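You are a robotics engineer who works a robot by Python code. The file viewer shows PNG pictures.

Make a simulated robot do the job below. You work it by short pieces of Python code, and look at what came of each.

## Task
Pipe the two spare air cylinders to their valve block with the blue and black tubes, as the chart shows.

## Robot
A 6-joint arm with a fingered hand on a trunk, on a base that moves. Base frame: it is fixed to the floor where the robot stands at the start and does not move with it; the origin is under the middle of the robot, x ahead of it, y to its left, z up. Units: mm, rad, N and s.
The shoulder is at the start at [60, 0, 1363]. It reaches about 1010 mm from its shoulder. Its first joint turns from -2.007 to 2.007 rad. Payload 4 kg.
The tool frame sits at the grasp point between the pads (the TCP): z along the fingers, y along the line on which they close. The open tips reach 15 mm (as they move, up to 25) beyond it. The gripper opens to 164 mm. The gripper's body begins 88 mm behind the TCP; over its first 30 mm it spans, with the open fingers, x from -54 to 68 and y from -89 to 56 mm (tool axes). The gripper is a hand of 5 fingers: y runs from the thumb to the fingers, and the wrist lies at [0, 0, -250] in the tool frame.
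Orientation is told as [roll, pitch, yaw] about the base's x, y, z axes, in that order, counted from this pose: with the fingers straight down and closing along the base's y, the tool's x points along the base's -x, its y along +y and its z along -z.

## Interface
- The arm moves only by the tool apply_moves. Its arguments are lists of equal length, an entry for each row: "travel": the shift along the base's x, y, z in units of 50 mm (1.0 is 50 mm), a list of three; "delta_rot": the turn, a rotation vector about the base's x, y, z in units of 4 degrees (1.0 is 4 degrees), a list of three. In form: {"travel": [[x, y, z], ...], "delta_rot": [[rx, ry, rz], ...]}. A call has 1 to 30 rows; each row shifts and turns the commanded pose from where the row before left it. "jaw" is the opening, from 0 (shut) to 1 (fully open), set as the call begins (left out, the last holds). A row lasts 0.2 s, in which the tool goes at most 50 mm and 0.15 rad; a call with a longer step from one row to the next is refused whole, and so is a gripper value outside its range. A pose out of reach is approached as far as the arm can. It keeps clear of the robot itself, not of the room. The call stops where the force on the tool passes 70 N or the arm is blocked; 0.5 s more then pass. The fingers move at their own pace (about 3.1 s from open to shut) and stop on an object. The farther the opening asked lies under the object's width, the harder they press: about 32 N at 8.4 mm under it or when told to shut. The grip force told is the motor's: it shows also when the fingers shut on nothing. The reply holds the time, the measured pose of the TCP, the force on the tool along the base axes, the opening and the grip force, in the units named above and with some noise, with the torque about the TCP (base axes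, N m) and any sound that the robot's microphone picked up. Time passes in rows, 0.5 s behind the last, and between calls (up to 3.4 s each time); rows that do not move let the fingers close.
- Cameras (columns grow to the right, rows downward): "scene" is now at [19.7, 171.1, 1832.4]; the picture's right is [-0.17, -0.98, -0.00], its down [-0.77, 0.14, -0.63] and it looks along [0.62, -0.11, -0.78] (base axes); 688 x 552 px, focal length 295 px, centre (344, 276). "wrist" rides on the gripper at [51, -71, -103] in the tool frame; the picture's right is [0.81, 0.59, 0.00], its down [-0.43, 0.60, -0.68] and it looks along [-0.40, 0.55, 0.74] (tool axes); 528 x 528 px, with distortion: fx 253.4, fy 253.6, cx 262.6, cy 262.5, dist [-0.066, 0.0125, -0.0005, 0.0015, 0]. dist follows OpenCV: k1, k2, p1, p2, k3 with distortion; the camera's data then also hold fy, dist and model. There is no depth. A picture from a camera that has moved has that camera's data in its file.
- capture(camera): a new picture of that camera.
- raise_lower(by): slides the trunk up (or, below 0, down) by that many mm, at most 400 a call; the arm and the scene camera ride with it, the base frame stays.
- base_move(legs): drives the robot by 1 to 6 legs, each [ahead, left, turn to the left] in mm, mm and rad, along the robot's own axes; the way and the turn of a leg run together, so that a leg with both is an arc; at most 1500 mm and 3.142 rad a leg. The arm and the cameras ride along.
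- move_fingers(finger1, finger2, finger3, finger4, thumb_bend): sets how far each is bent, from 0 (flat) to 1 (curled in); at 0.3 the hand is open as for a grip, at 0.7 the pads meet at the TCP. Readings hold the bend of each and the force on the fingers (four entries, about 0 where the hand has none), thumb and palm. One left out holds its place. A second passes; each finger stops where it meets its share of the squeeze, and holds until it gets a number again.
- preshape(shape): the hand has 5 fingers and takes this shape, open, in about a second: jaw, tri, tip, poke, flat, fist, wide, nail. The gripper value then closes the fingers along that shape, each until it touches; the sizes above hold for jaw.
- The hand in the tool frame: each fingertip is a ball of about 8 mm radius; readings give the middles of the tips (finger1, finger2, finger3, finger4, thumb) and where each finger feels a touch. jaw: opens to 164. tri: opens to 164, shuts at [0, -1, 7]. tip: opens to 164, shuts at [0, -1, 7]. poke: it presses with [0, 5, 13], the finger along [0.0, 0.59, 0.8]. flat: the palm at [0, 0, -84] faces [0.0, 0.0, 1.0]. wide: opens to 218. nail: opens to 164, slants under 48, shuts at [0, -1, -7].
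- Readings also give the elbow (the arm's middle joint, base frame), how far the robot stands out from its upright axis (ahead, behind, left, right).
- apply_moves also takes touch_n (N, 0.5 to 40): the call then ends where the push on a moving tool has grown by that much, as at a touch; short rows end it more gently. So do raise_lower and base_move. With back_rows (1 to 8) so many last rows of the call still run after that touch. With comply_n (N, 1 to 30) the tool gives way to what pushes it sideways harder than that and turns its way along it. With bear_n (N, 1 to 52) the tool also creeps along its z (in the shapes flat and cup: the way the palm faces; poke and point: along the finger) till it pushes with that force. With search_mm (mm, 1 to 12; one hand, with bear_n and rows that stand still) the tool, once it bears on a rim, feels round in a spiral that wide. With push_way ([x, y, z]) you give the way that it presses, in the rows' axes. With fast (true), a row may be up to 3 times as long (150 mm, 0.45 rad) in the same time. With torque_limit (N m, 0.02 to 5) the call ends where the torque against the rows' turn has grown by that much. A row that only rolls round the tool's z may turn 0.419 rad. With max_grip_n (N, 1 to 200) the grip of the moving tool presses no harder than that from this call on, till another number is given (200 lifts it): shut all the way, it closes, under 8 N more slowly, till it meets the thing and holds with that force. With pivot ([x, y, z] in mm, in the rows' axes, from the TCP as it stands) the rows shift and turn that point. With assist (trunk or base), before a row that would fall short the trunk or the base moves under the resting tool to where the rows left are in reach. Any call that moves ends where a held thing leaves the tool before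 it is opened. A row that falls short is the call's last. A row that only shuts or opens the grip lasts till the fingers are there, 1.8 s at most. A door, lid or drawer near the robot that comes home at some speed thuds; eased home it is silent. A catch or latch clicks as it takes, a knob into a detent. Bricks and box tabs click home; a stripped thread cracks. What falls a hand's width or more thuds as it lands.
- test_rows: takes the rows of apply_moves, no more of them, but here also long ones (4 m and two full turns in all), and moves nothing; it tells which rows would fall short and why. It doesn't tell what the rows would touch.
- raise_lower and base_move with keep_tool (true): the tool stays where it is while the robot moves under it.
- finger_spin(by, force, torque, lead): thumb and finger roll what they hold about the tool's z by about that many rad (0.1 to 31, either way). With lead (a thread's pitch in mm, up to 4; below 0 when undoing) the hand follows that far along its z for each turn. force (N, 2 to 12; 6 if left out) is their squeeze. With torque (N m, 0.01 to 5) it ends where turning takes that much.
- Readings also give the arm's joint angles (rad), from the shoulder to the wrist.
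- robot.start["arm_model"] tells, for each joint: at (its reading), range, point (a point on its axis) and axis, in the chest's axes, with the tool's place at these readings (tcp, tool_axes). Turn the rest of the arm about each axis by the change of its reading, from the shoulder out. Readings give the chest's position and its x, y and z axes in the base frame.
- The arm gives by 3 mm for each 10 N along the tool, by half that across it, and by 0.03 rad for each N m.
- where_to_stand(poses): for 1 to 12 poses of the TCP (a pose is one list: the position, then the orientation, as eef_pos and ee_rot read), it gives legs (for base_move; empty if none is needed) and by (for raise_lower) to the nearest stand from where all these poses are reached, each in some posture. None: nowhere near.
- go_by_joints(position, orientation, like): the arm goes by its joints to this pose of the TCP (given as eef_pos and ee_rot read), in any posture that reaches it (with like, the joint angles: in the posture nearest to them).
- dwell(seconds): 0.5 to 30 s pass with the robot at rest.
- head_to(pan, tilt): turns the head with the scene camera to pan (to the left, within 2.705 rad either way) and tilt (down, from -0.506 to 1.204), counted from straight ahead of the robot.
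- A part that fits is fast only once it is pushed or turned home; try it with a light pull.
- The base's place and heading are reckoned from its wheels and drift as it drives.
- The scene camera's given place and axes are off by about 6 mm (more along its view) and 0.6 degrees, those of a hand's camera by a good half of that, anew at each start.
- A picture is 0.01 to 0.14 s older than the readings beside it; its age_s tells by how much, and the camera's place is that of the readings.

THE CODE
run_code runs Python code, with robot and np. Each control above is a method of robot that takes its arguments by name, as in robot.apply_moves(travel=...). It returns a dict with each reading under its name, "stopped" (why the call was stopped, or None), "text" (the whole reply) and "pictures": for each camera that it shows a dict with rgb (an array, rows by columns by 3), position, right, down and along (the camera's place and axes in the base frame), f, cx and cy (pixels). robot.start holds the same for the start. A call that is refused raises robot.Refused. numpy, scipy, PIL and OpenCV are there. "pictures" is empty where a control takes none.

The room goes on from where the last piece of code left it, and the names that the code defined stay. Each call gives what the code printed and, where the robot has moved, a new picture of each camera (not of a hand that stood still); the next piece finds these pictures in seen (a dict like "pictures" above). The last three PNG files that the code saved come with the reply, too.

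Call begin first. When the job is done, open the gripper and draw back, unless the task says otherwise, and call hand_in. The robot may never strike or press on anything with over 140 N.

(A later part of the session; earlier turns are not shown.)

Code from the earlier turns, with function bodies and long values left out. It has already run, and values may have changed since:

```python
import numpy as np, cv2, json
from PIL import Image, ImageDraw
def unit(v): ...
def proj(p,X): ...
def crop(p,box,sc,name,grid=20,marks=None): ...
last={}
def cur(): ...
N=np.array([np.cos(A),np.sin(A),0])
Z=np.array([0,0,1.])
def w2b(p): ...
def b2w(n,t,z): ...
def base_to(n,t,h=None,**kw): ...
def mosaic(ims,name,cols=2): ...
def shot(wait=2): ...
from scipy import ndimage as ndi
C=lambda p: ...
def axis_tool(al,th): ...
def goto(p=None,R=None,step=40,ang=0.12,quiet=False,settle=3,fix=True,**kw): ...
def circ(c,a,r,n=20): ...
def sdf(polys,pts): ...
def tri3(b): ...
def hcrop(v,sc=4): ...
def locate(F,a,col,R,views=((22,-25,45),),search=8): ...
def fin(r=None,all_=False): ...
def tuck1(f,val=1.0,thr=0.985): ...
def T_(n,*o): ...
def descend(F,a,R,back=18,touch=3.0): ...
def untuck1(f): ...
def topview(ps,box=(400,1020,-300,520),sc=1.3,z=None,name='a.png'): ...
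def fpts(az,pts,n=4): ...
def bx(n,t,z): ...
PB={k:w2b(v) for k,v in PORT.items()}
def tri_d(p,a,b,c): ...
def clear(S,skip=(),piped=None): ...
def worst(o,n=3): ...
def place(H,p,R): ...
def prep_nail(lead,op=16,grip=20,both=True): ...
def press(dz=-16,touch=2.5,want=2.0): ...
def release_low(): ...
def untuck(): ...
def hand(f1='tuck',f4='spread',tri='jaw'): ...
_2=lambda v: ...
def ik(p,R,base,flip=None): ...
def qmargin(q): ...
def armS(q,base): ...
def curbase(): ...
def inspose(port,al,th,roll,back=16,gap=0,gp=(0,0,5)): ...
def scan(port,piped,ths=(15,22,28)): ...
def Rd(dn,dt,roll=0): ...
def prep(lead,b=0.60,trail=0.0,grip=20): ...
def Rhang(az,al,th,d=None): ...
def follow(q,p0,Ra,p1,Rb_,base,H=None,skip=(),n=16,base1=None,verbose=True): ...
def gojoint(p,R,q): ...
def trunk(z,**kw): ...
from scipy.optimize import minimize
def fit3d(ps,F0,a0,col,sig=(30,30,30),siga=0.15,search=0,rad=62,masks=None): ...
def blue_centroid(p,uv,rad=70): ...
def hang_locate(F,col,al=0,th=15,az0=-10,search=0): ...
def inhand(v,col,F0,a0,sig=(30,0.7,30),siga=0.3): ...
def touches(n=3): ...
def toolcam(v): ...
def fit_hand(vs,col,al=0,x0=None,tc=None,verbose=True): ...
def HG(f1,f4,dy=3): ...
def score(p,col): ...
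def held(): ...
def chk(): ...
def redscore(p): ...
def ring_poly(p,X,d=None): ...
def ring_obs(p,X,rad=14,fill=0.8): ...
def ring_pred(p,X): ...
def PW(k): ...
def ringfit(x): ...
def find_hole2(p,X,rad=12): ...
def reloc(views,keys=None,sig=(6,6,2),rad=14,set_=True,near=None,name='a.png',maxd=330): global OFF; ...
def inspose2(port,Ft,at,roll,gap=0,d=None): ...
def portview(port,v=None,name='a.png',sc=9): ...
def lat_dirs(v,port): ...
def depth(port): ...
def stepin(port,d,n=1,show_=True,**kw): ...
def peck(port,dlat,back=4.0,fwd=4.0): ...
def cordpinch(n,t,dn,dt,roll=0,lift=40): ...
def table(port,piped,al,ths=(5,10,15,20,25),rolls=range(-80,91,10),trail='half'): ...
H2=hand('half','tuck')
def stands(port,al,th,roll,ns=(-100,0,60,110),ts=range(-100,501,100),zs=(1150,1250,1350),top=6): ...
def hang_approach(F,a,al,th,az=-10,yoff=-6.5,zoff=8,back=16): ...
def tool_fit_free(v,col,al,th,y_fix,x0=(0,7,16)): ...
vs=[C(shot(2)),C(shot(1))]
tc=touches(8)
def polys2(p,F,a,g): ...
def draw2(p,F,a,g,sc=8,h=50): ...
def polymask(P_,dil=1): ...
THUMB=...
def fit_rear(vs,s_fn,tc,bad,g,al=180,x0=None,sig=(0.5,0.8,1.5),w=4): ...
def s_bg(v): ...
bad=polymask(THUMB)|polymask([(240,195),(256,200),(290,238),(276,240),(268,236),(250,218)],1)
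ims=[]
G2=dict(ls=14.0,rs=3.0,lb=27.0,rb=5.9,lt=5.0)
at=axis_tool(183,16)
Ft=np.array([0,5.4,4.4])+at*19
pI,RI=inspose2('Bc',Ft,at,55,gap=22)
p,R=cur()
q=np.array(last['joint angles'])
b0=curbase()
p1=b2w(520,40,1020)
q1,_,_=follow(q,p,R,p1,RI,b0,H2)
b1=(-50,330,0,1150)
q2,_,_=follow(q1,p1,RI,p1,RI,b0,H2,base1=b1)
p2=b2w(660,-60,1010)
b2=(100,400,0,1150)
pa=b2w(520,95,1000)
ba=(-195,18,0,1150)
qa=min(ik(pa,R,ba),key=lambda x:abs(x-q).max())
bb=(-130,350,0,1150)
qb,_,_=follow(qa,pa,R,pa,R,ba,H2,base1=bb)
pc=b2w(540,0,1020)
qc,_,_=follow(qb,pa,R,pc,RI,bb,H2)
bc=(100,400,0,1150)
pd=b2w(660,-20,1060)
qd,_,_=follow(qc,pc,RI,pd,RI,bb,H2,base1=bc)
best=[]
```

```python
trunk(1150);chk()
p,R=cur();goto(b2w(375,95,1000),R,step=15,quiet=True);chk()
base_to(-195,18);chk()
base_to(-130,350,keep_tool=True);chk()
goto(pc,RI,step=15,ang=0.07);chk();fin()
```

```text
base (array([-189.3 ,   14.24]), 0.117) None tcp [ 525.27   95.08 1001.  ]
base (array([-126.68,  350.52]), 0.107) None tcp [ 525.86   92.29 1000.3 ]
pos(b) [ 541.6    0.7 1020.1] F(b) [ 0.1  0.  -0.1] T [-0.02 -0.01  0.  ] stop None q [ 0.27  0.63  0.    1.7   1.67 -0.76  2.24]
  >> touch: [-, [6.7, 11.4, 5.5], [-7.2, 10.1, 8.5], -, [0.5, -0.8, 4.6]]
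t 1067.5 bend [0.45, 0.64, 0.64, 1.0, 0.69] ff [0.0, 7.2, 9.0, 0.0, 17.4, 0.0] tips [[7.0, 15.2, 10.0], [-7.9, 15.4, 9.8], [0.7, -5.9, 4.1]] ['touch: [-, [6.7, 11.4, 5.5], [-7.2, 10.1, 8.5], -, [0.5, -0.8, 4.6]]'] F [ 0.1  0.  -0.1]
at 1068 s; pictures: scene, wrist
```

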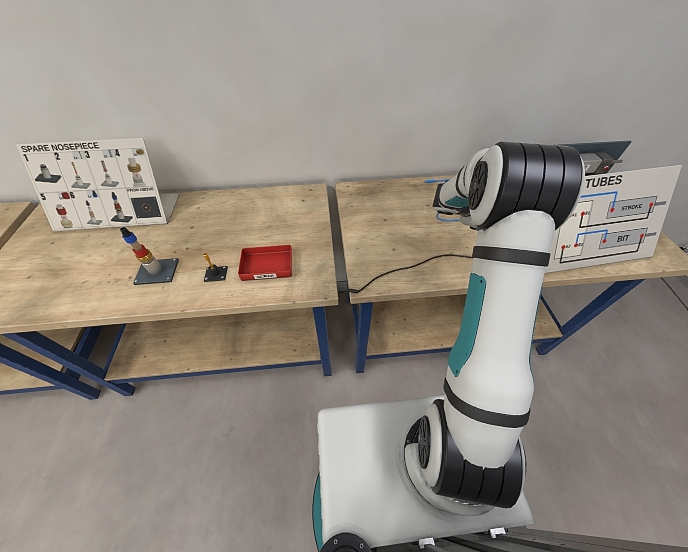

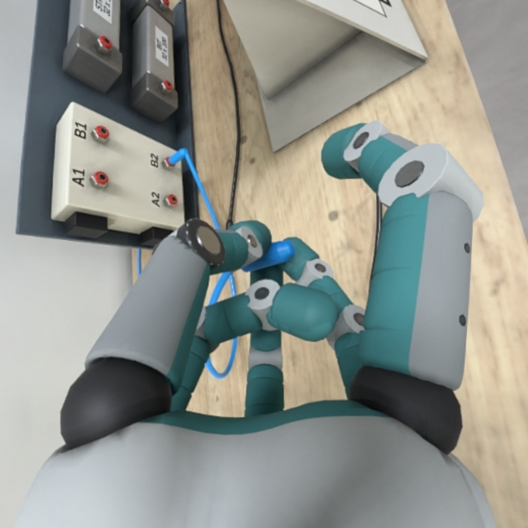

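```python
goto(b2w(600,0,1040),RI,step=15,quiet=True);chk()
base_to(85,400,keep_tool=True);chk()
views=[]
for P_ in ((620,-20,1040),(660,-60,1060),(670,-110,1030)):
    p,R=cur();q_,m_,c_=follow(np.array(last['joint angles']),p,R,b2w(*P_),RI,curbase(),H2)
    assert c_>25
    goto(b2w(*P_),RI,step=15,quiet=True);chk();views.append(C(shot(2)))
reloc(views,rad=16)
mosaic([crop(v,(0,0,330,330),1.6,None,0,proj(v,[PW(k) for k in PB])) for v in views],'b.png',3)
```

```text
base (array([ 83.53, 401.74]), 0.104) None tcp [ 599.62   -0.92 1039.7 ]
  q [ 0.49  0.39  0.    2.04  1.37 -0.61  2.41] margin 0.43 jump 0.01 [('chart2', 120.5), ('sol1', 140.8), ('block', 141.2)]
  q [ 0.52  0.47  0.    1.85  1.51 -0.57  2.21] margin 0.53 jump 0.01 [('block', 88.7), ('sol1', 90.0), ('A1', 93.2)]
  q [ 0.59  0.6   0.    1.72  1.45 -0.52  2.24] margin 0.71 jump 0.01 [('A1', 58.2), ('block', 70.0), ('chart2', 73.9)]
offset [-1.3 -4.7  1.4] sd [1.1 0.9 0.9] [(0, 'A1', [0.5, -0.7]), (0, 'B1', [0.0, -0.5]), (1, 'A1', [0.5, -0.4]), (1, 'B1', [-0.1, -0.4]), (1, 'A2', [0.7, 0.5]), (2, 'B1', [-0.2, 0.6]), (2, 'Sc', [-1.6, 1.2])]
at 1083 s; pictures: scene, wrist, a.png, b.png
```

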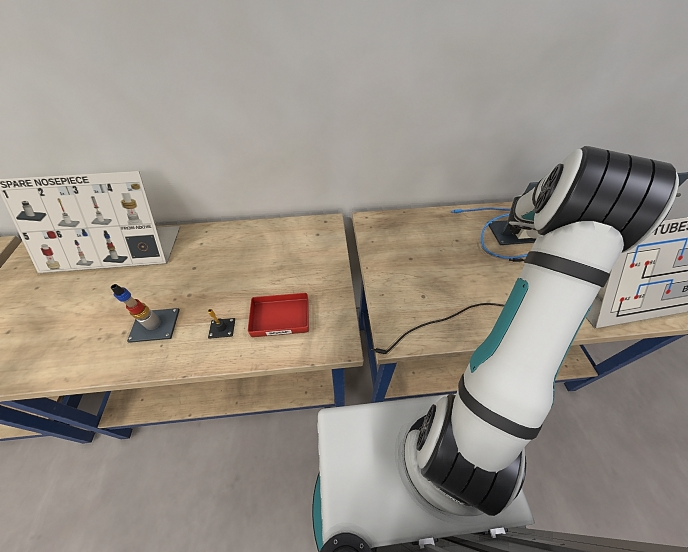

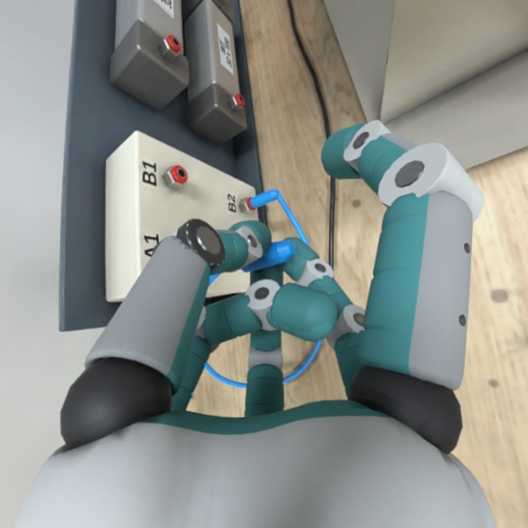

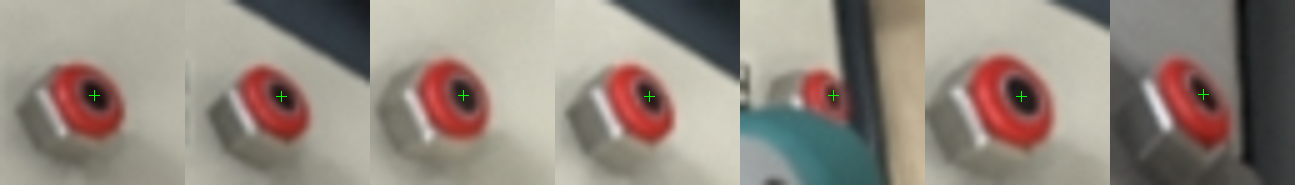

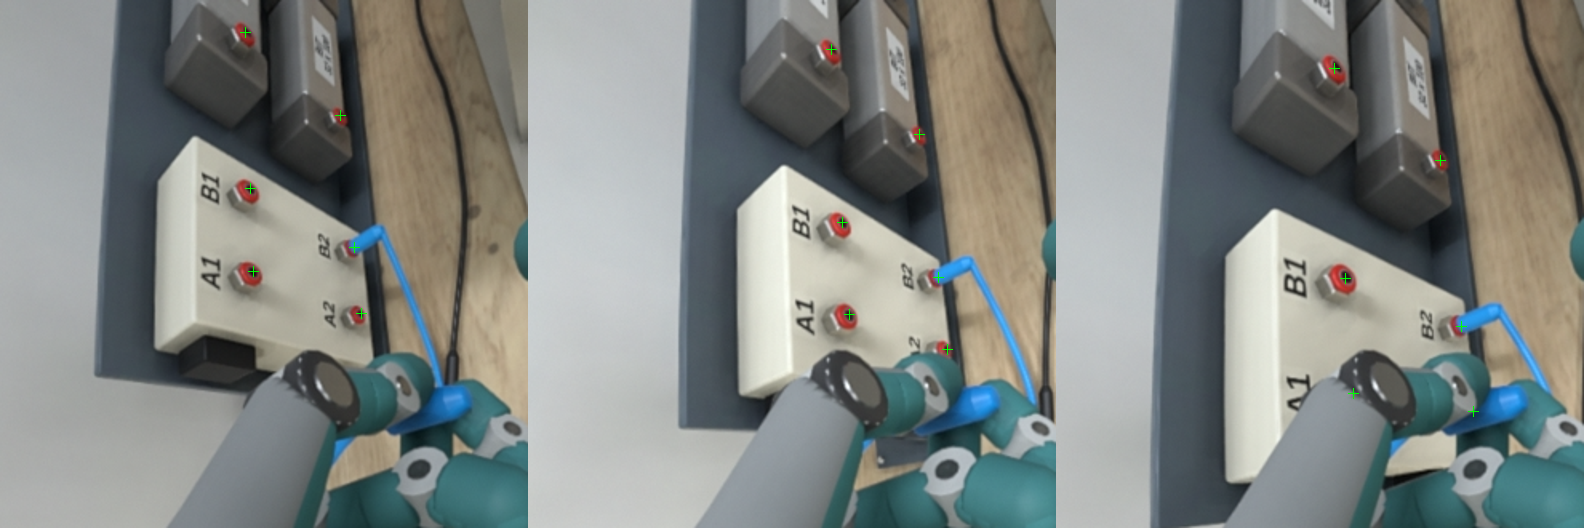

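```python
def via(P_,R,Hh,minc=12,skip=(),step=10,look=True,**kw):
    p,Ra=cur();P_=np.array(P_,float);q_,m_,c_=follow(np.array(last['joint angles']),p,Ra,P_,R,curbase(),Hh,skip=skip)
    assert c_>minc and m_>0.03,(c_,m_)
    r=goto(P_,R,step=step,quiet=True,**kw);chk();assert not r['stopped'],r['text']
    Fm=w2b(r.get('mean force',r['contact_force']))
    if np.linalg.norm(Fm)>1.5: print('  force',Fm)
    return C(shot(2)) if look else None
views.append(via(b2w(680,-170,1030),RI,H2))
views.append(via(b2w(685,-225,1010),RI,H2))
views.append(via(b2w(688,-250,975),RI,H2))
reloc(views[2:],rad=10)
mosaic([crop(v,(100,60,430,390),1.6,None,0,proj(v,[PW(k) for k in PB])) for v in views[3:]],'b.png',3)
```

```text
q [ 0.66  0.71  0.    1.55  1.53 -0.46  2.09] margin 0.76 jump 0.01 [('chart2', 28.4), ('A1', 45.2), ('B1', 48.5)]
  q [ 0.73  0.84  0.    1.37  1.59 -0.41  1.98] margin 0.91 jump 0.01 [('chart2', 10.9), ('B1', 38.5), ('A1', 43.0)]
Traceback (most recent call last):
  File "code111", line 9, in <module>
    views.append(via(b2w(685,-225,1010),RI,H2))
                 ~~~^^^^^^^^^^^^^^^^^^^^^^^^^^
  File "code111", line 3, in via
    assert c_>minc and m_>0.03,(c_,m_)
           ^^^^^^^^^^^^^^^^^^^
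AssertionError: (np.float64(10.929556836077282), np.float64(0.9053381188198362))
at 1086 s; pictures: scene, wrist
```

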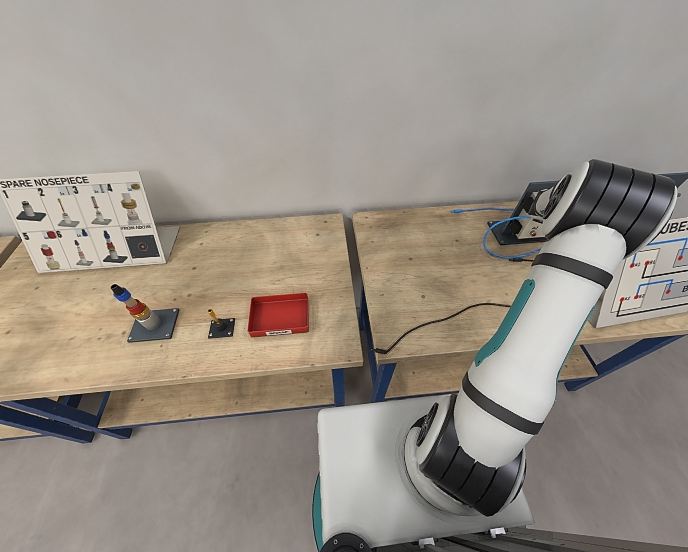

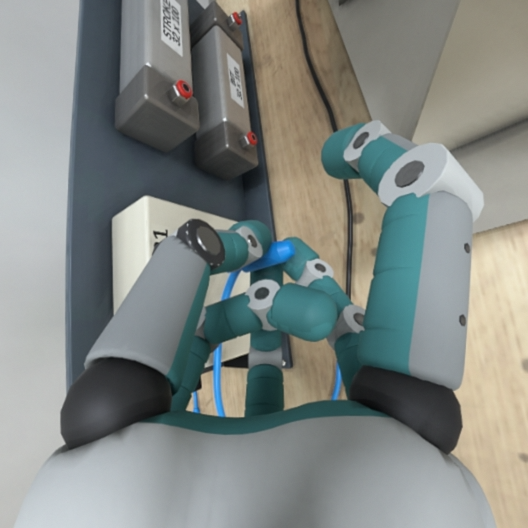

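```python
views.append(via(b2w(698,-200,1020),RI,H2,minc=15))
views.append(via(b2w(699,-255,985),RI,H2,minc=15))
views.append(via(b2w(699,-290,960),RI,H2,minc=12))
reloc(views[2:],rad=10)
mosaic([crop(v,(100,60,430,390),1.6,None,0,proj(v,[PW(k) for k in PB])) for v in views[4:]],'b.png',3)
```

```text
q [ 0.68  0.81  0.    1.4   1.62 -0.44  1.98] margin 0.91 jump 0.01 [('chart2', 24.2), ('A1', 27.2), ('B1', 28.4)]
  q [ 0.75  0.96  0.    1.21  1.66 -0.4   1.89] margin 0.97 jump 0.01 [('B1', 20.1), ('chart2', 23.6), ('A1', 27.6)]
  q [ 0.78  1.08  0.    1.06  1.74 -0.37  1.78] margin 1.01 jump 0.01 [('B1', 17.6), ('chart2', 27.0), ('B2', 30.2)]
offset [-2.2 -5.5  2. ] sd [0.4 0.4 0.4] [(0, 'B1', [-0.1, -1.0]), (0, 'Sc', [-1.5, -0.6]), (1, 'Sc', [-0.2, 0.6]), (1, 'Bc', [-0.0, 0.9]), (2, 'A1', [2.3, -0.2]), (2, 'A2', [2.4, -0.5]), (2, 'Sc', [-0.8, -0.9]), (2, 'Bc', [-0.4, -0.4]), (3, 'Sc', [-0.1, -0.4]), (3, 'Bc', [0.7, 0.3]), (4, 'Sc', [0.6, 0.0]), (4, 'Bc', [0.8, 1.1]), (4, 'Br', [-1.6, 2.0])]
at 1093 s; pictures: scene, wrist, a.png, b.png
```

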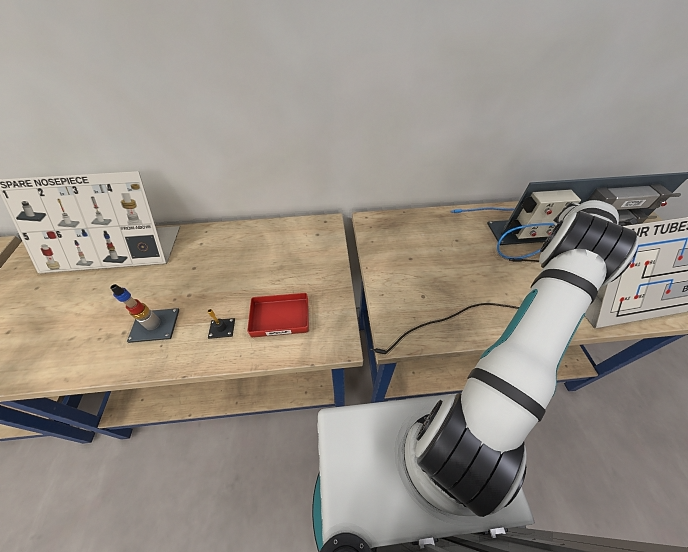

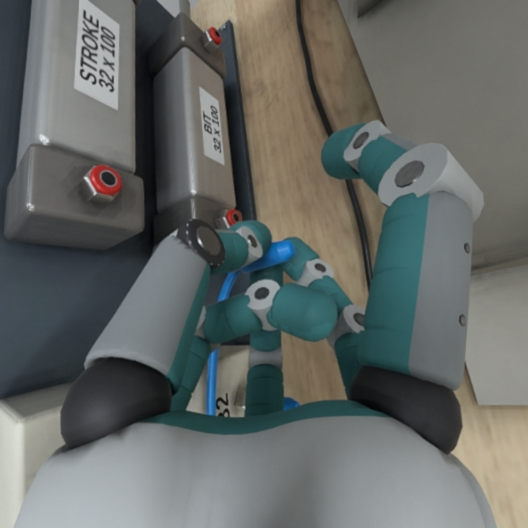

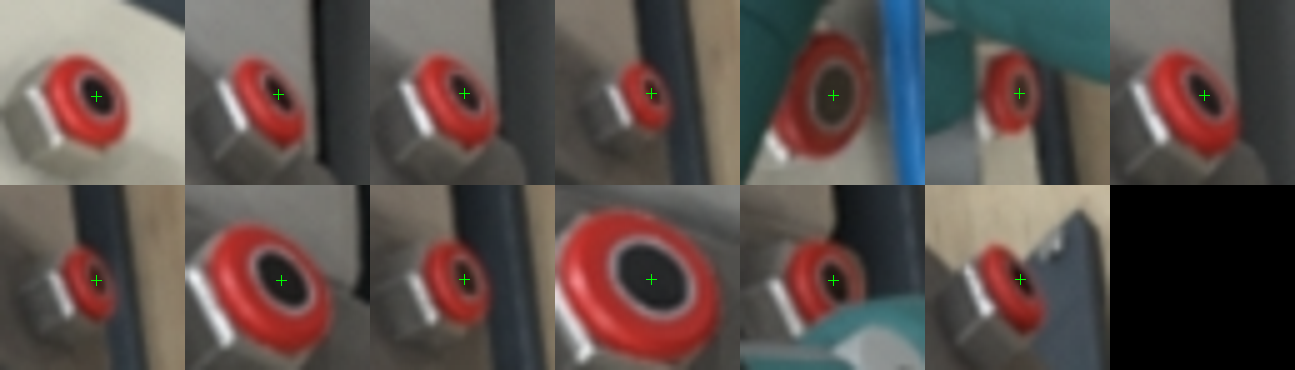

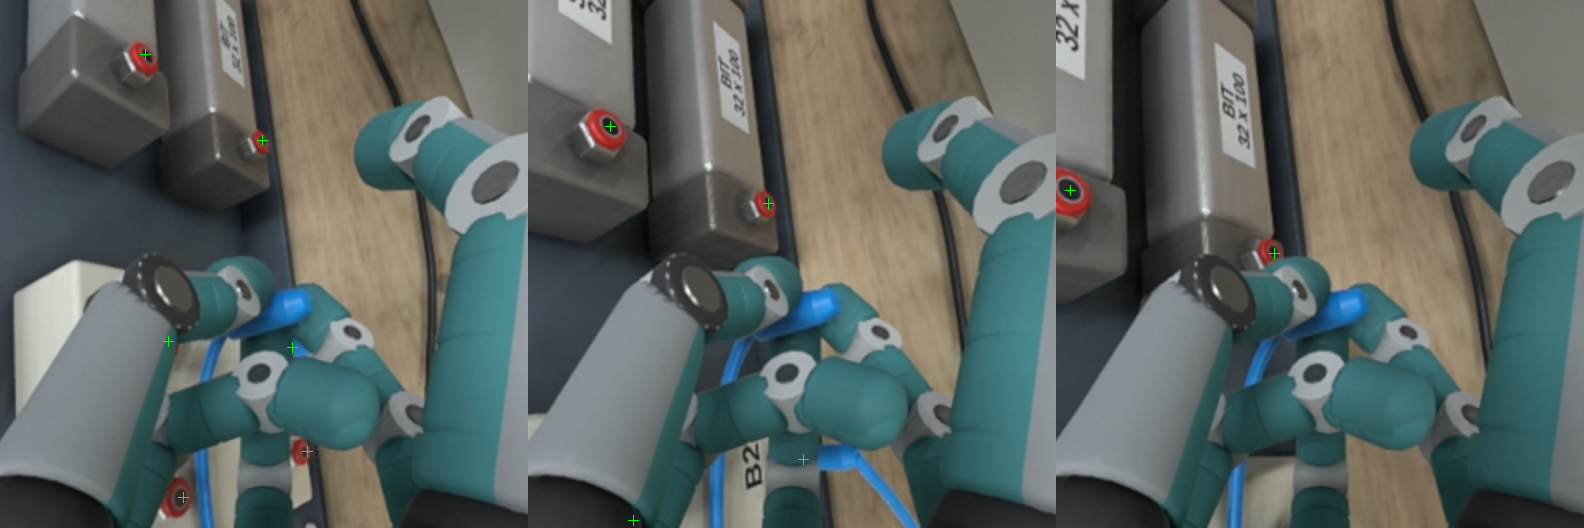

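```python
ims=[]
for v in (views[0],views[3],views[-1]):
    ct=toolcam(v);im=crop(v,(190,215,310,335),4.4,None,10);d=ImageDraw.Draw(im)
    for P_ in polys2(ct,Ft,at,G2):
        q=[((u+0.5-190)*4.4,(w+0.5-215)*4.4) for u,w in P_];d.line(q+[q[0]],fill=(255,255,0))
    ims.append(im)
mosaic(ims,'a.png',3)
crop(views[-1],(150,180,350,430),4,'b.png',10)
fin(all_=True)
```

```text
t 1093.3 bend [0.45, 0.64, 0.64, 1.0, 0.69] ff [0.1, 6.9, 9.1, 0.1, 17.1, 0.0] tips [[57.6, -18.7, 7.4], [7.0, 15.2, 10.0], [-7.9, 15.4, 9.8], [19.3, 6.4, -47.2], [0.0, -5.1, 4.3]] ['touch: [-, [6.5, 11.1, 6.4], [-7.9, 10.5, 8.1], -, [0.2, -1.1, 5.2]]'] F [-0.1  0.3 -0.3]
at 1093 s; pictures: a.png, b.png
```

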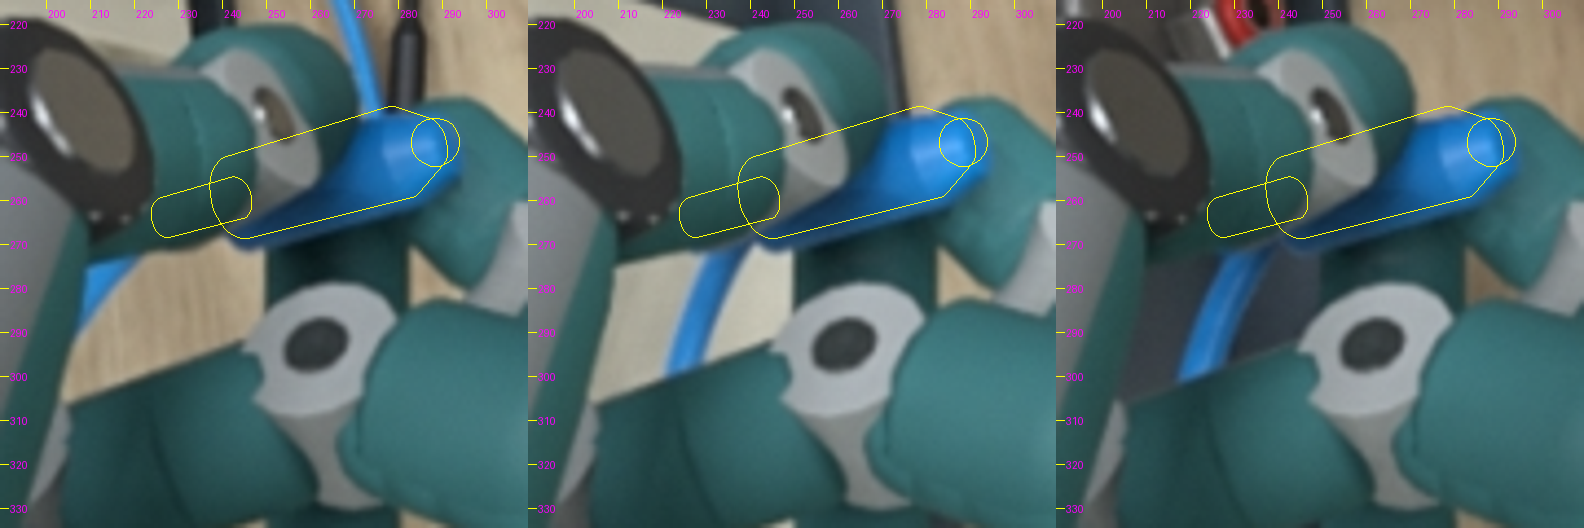

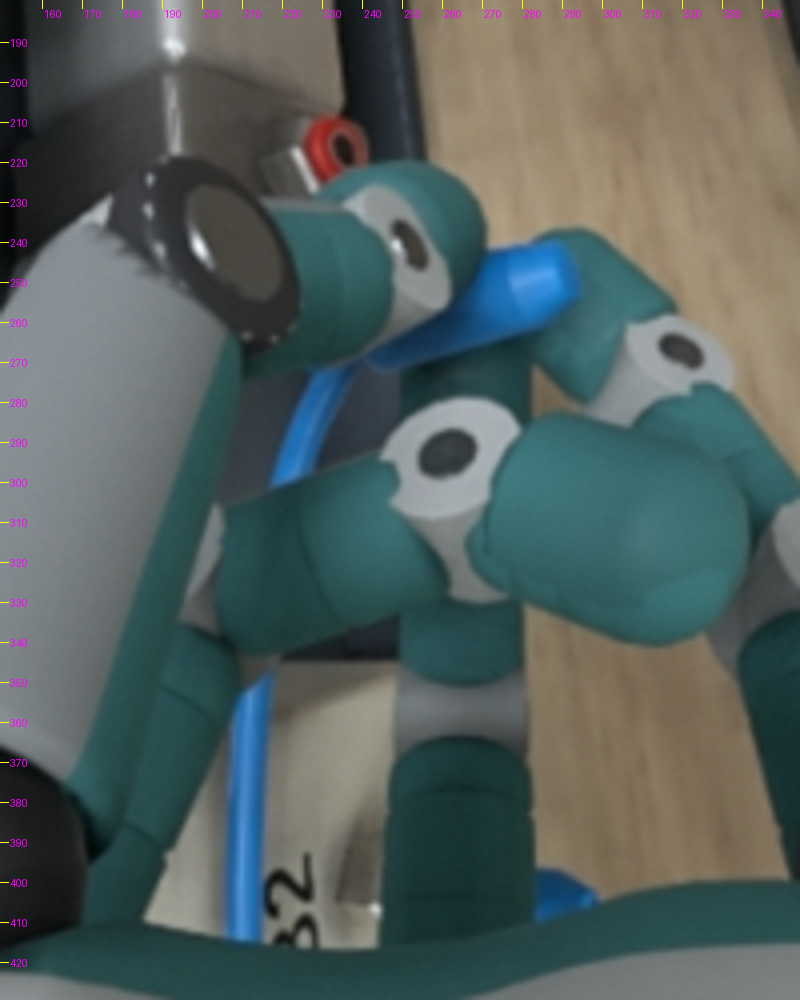

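```python
def s_ratio(v):
    im=v['rgb'].astype(float);r,g,b=im[...,0],im[...,1],im[...,2];return np.clip(((b-g)/(b+g+8)-0.03)/0.19,0,1)
THUMB2=[(228,227),(240,221),(252,219),(263,224),(269,235),(270,244),(267,252),(260,259),(250,264),(240,269),(236,272),(236,320),(150,320),(150,200),(200,200)]
tc=touches(6)
Ft_,at_,xh=fit_rear([views[3]],s_ratio,tc,polymask(THUMB2),G2,x0=[5.4,4.4,183,16,19])
Ft2,at2,xh2=fit_rear([views[1]],s_ratio,tc,polymask(THUMB2)|polymask([(255,200),(290,200),(290,238),(268,238)]),G2,x0=[5.4,4.4,183,16,19])
mosaic([draw2(toolcam(views[3]),Ft_,at_,G2,7.5),draw2(toolcam(views[1]),Ft2,at2,G2,7.5)],'a.png',2)
print(Ft+at*14,Ft_+at_*14,Ft2+at2*14,tc)
```

```text
prior [  4.7   6.  184.3] fit y,z,al,th,s [  5.9   2.9 183.4  14.5  18.1] -540.9
prior [  4.7   6.  184.3] fit y,z,al,th,s [  5.9   2.9 183.8  13.7  18.3] -532.3
[-31.68   3.74  13.5 ] [-31.02   4.04  10.99] [-31.32   3.88  10.54] [[ 6.85 11.08  6.07]
 [-7.88  9.97  8.03]
 [-0.33 -1.1   4.92]]
at 1096 s; pictures: scene, wrist, a.png
```

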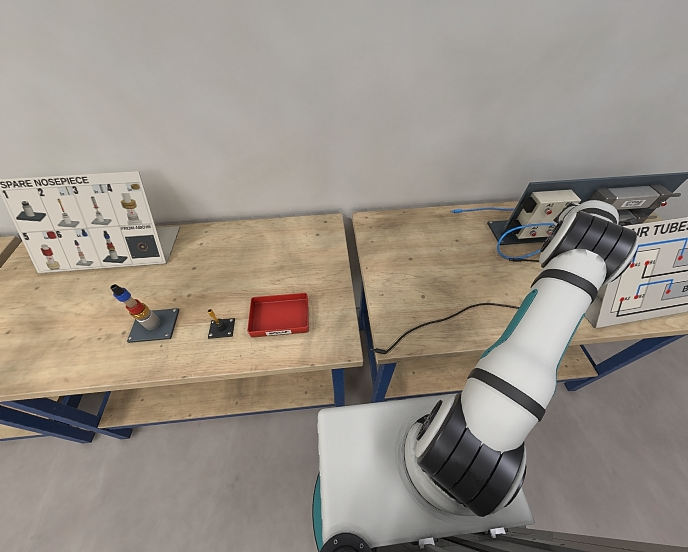

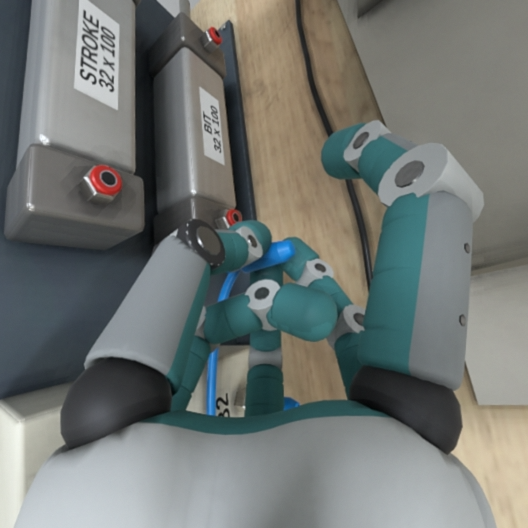

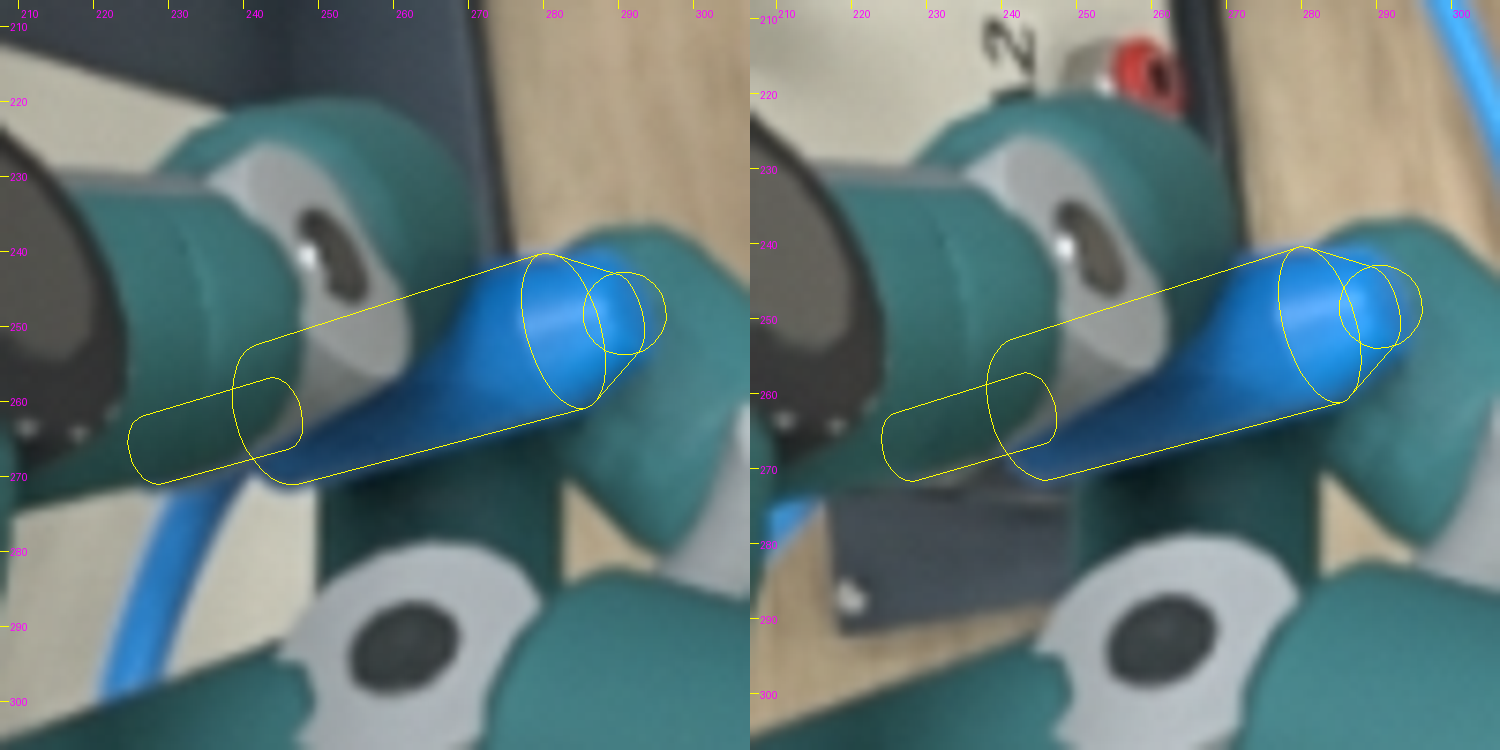

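```python
at=axis_tool(183.5,14.2);Ft=np.array([0,5.9,2.9])+at*18.3
def portview2(port,v=None,name='a.png',sc=9,g=G2):
    v=v or C(shot(2));ct=toolcam(v);X=PW(port);c=proj(ct,Ft+at*4);box=(int(c[0])-55,int(c[1])-50)
    im=crop(v,(box[0],box[1],box[0]+110,box[1]+100),sc,None,10);d=ImageDraw.Draw(im)
    m=lambda q:[((u+0.5-box[0])*sc,(w+0.5-box[1])*sc) for u,w in q]
    for P_ in polys2(ct,Ft,at,g)[:2]: q=m(P_);d.line(q+[q[0]],fill=(255,255,0))
    d.line(m(proj(ct,[Ft+at*14,Ft+at*45])),fill=(255,255,0))
    for r_,dd in ((3,0),(7.4,2.8)): q=m(proj(v,circ(X+N*dd,N,r_)));d.line(q+[q[0]],fill=(0,255,0))
    d.line(m(proj(v,[X-N*20,X+N*14])),fill=(0,255,0))
    if name: im.save(name)
    return v,im
pI,RI=inspose2('Bc',Ft,at,54,gap=22)
v=via(pI+Z*14,RI,H2,minc=8,skip=('Bc',));views.append(v);_,im0=portview2('Bc',v,None,7)
v=via(pI,RI,H2,minc=8,skip=('Bc',));views.append(v);_,im1=portview2('Bc',v,None,7)
mosaic([im0,im1],'a.png',2);print(depth('Bc'));los,perp=lat_dirs(v,'Bc');print(w2b(los),w2b(perp))
```

```text
q [ 0.82  1.25  0.    0.74  2.12 -0.42  1.36] margin 0.71 jump 0.03 [('chart2', 19.6), ('B1', 22.3), ('block', 30.5)]
  q [ 0.82  1.28  0.    0.73  2.09 -0.42  1.39] margin 0.7 jump 0.0 [('chart2', 19.4), ('B2', 35.1), ('B1', 36.5)]
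[-9.07  0.42 -0.55]
[ 0.   -0.22 -0.97] [ 0.   -0.97  0.22]
at 1102 s; pictures: scene, wrist, a.png
```

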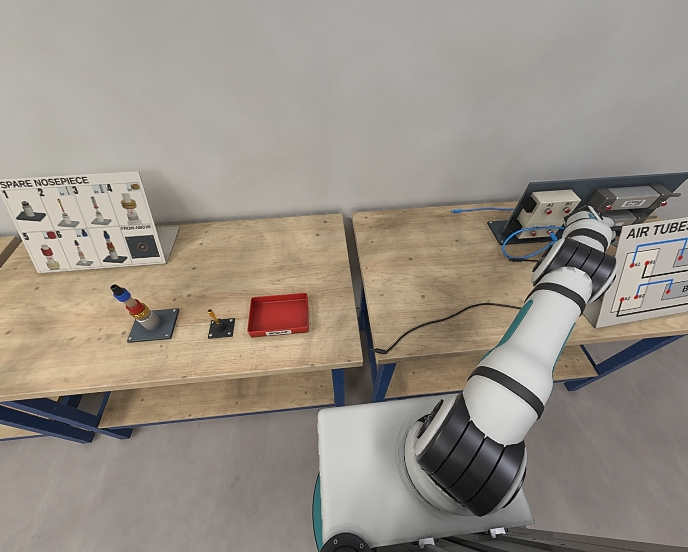

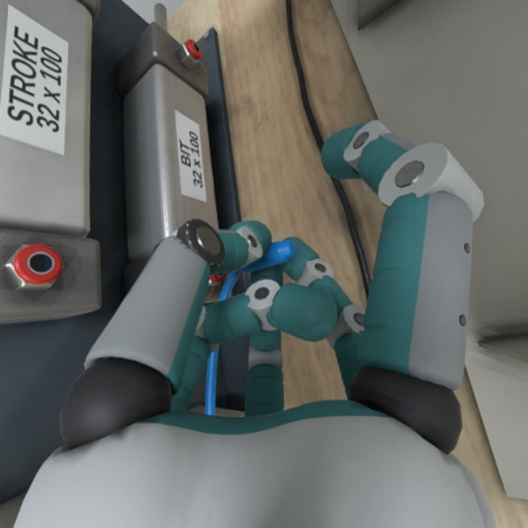

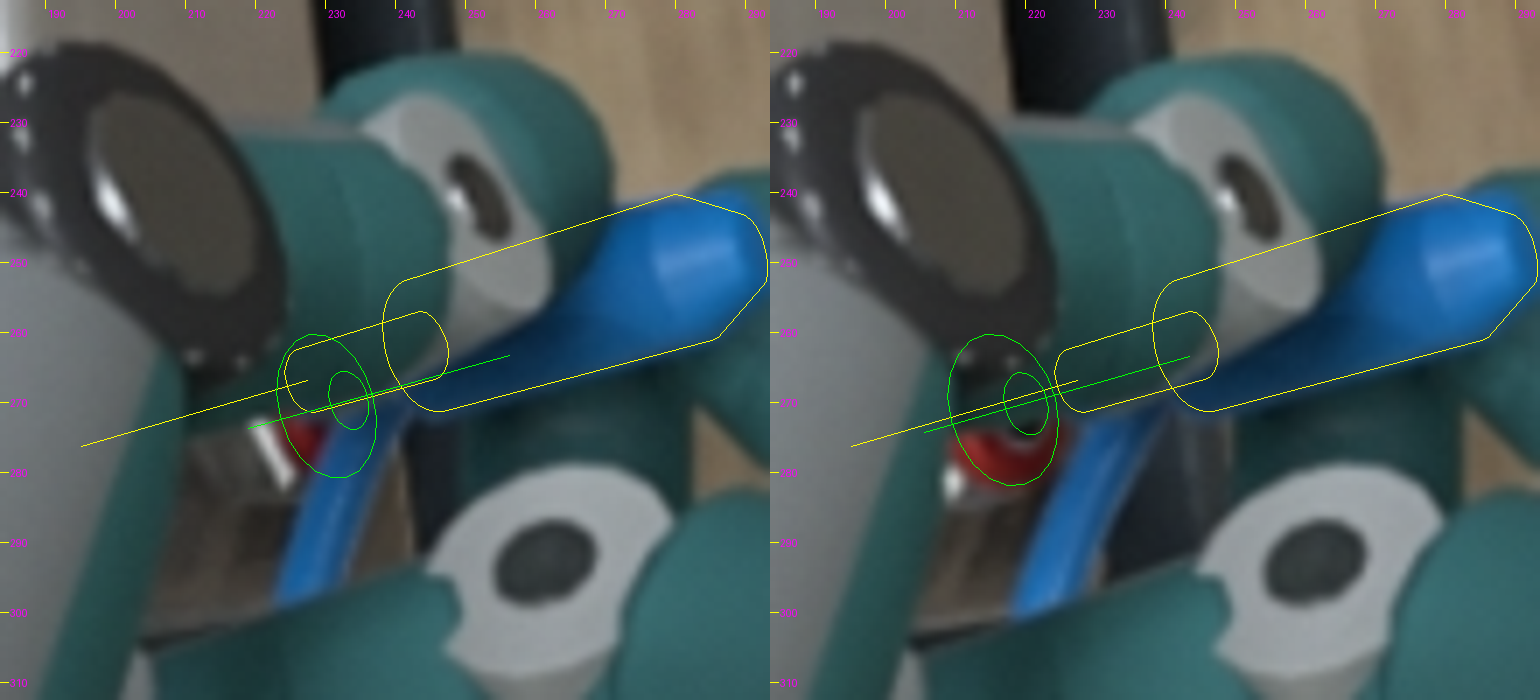

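```python
Fm,snd,r=stepin('Bc',N*5-perp*0.5,n=2)
for i in range(5):
    Fm,snd,r=stepin('Bc',N*1.3)
    if abs(Fm[0])>3 or snd: break
v,im=portview2('Bc')
```

```text
tip [-3.2  0.6 -0.5] F [-0.6  0.4  0. ] lat(los,perp) [-0.1 -0.4] ff [6.9, 9.1, 17.0]  
tip [-1.   0.1 -0.5] F [-0.6  0.2 -0.2] lat(los,perp) [ 0.2 -0.2] ff [6.9, 9.0, 17.2]  
tip [-1.   0.1 -0.1] F [-0.3  0.5 -0.3] lat(los,perp) [ 0.2 -0.5] ff [6.9, 9.0, 17.1]  
tip [ 0.3 -0.6  0.6] F [-0.5  0.6 -0.4] lat(los,perp) [ 0.3 -0.7] ff [7.0, 9.0, 17.0]  
tip [0.9 0.1 1.4] F [-1.   0.3 -0.1] lat(los,perp) [-0.  -0.3] ff [6.9, 8.9, 17.0]  
tip [ 1.4  0.  -0.4] F [-1.8  0.5  0.3] lat(los,perp) [-0.4 -0.4] ff [7.0, 8.9, 17.5]
at 1109 s; pictures: scene, wrist, a.png
```

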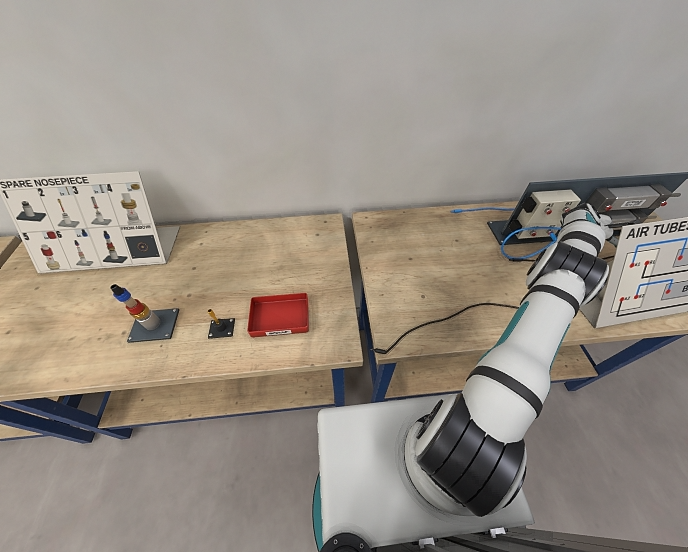

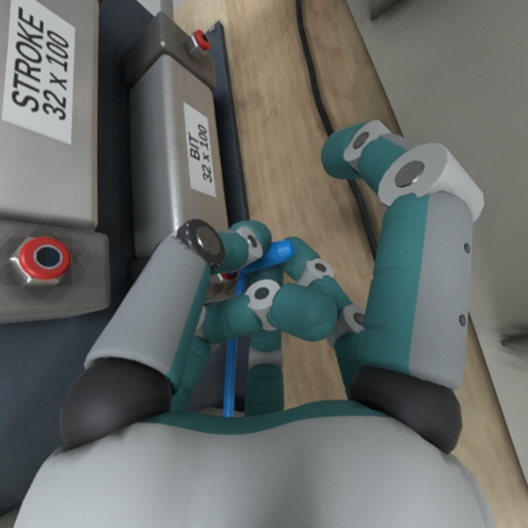

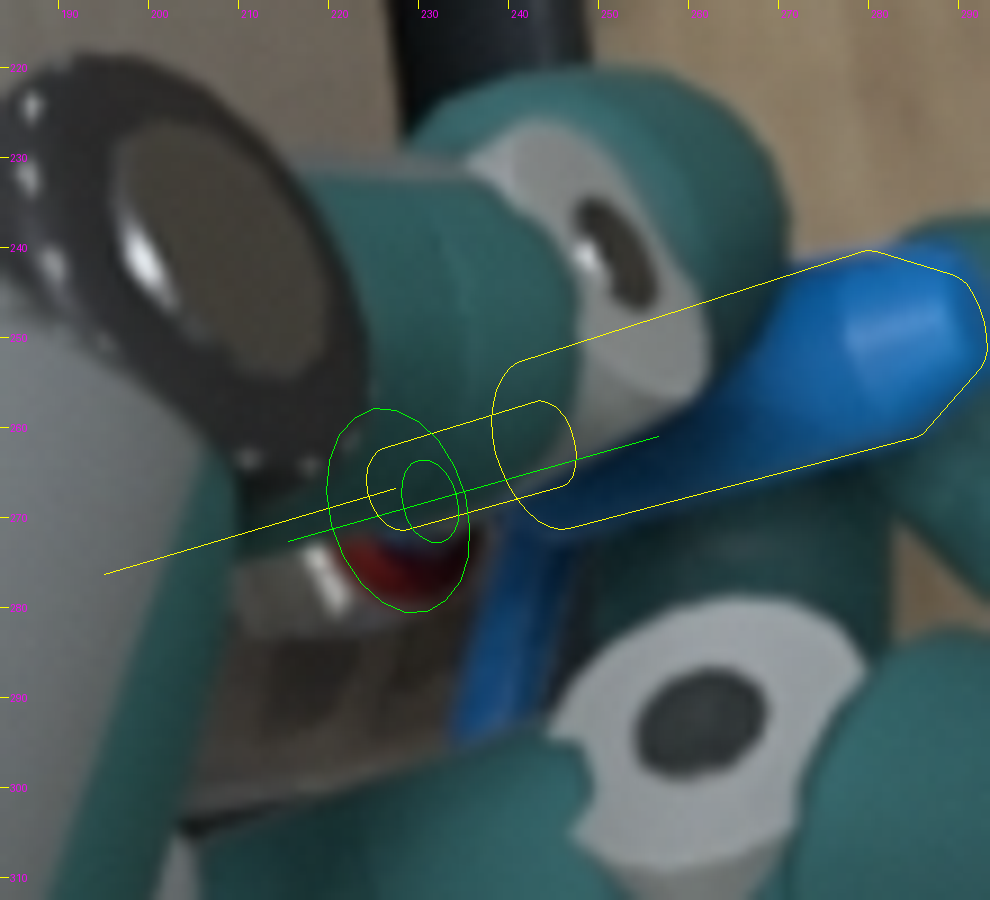

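```python
for i in range(3):
    Fm,snd,r=stepin('Bc',N*1.2)
    if abs(Fm[0])>4.5 or snd: break
v,im=portview2('Bc')
```

```text
tip [ 1.4  0.1 -0.4] F [-2.4  0.1 -0.2] lat(los,perp) [ 0.1 -0.1] ff [7.1, 8.8, 17.6]  
tip [ 1.7 -0.4 -0.6] F [-5.  -0.   0.2] lat(los,perp) [-0.2  0.1] ff [7.4, 9.0, 18.2]
at 1112 s; pictures: scene, wrist, a.png
```

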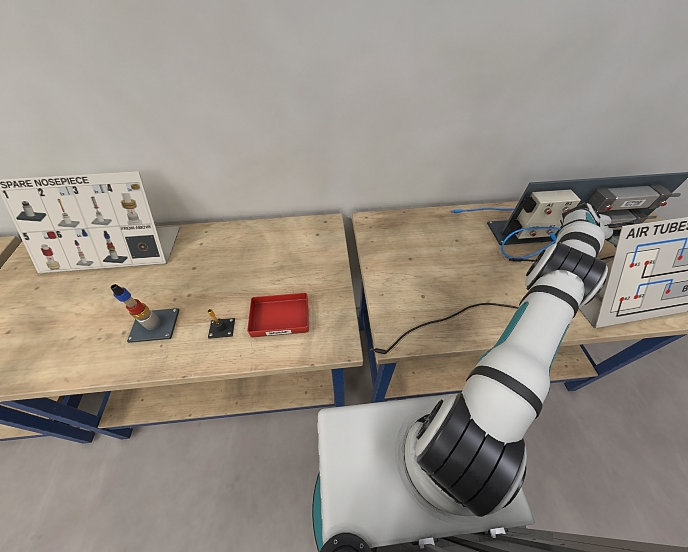

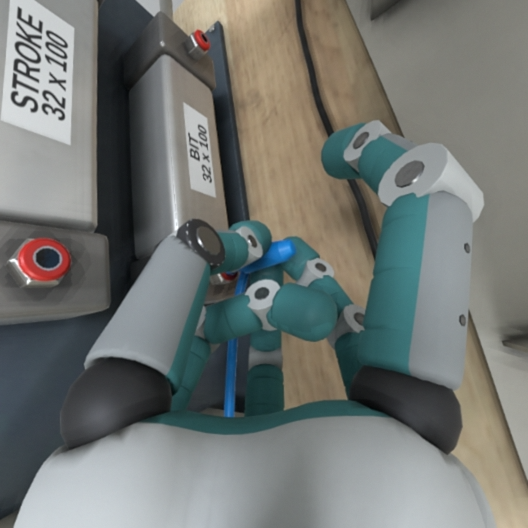

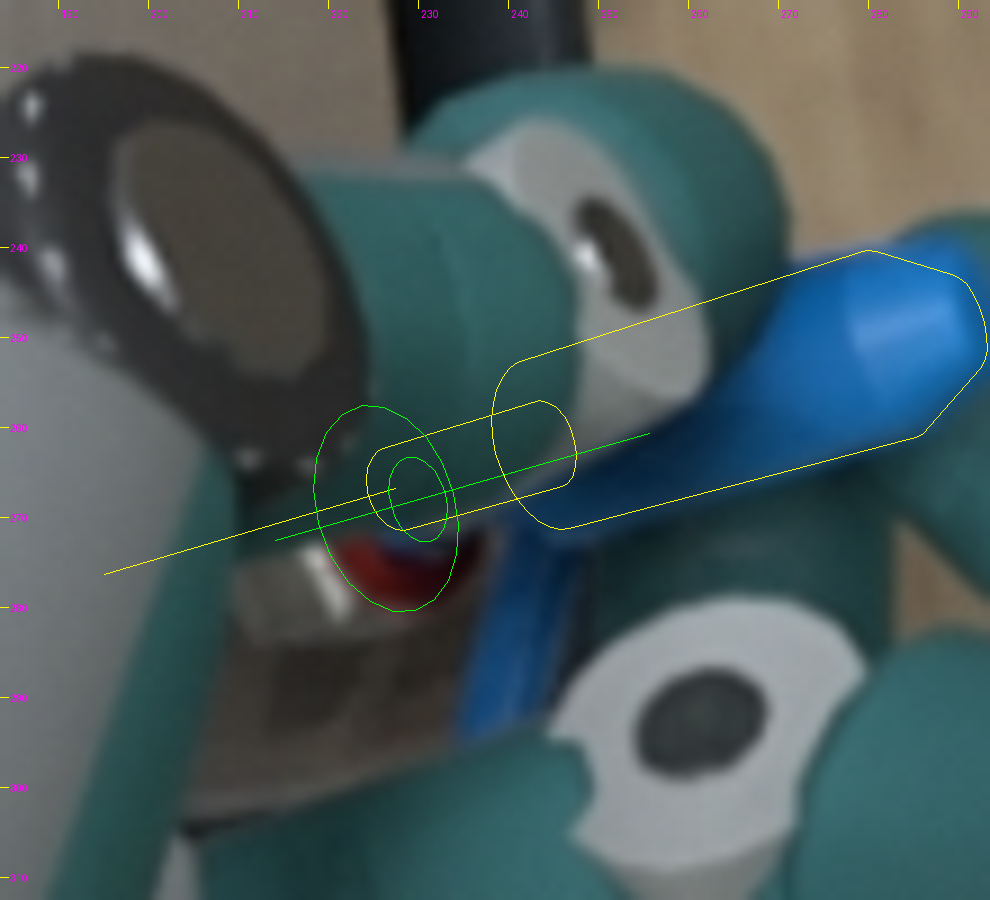

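```python
off=np.zeros(3)
for k,(ol,op) in enumerate([(2,1.3),(4,1.3),(0,1.3),(-2,1.3)]):
    o=los*ol+perp*op
    Fm,snd=peck('Bc',o-off,back=4.0,fwd=4.0 if k else 3.6);off=o
    print('  offset',ol,op)
    if abs(Fm[0])<2.5 or snd: break
v,im=portview2('Bc')
```

```text
tip [ 4.8 -3.3 -3.1] e(los,perp) [3.8 2.5] F [-2.6  0.4 -0.8] lat [ 0.7 -0.6] ff [6.5, 10.1, 16.9]  
  offset 2 1.3
tip [ 3.6 -2.7 -4.7] e(los,perp) [5.2 1.6] F [-0.9  0.3  0.2] lat [-0.3 -0.2] ff [7.1, 8.7, 17.3]  
  offset 4 1.3
at 1117 s; pictures: scene, wrist, a.png
```

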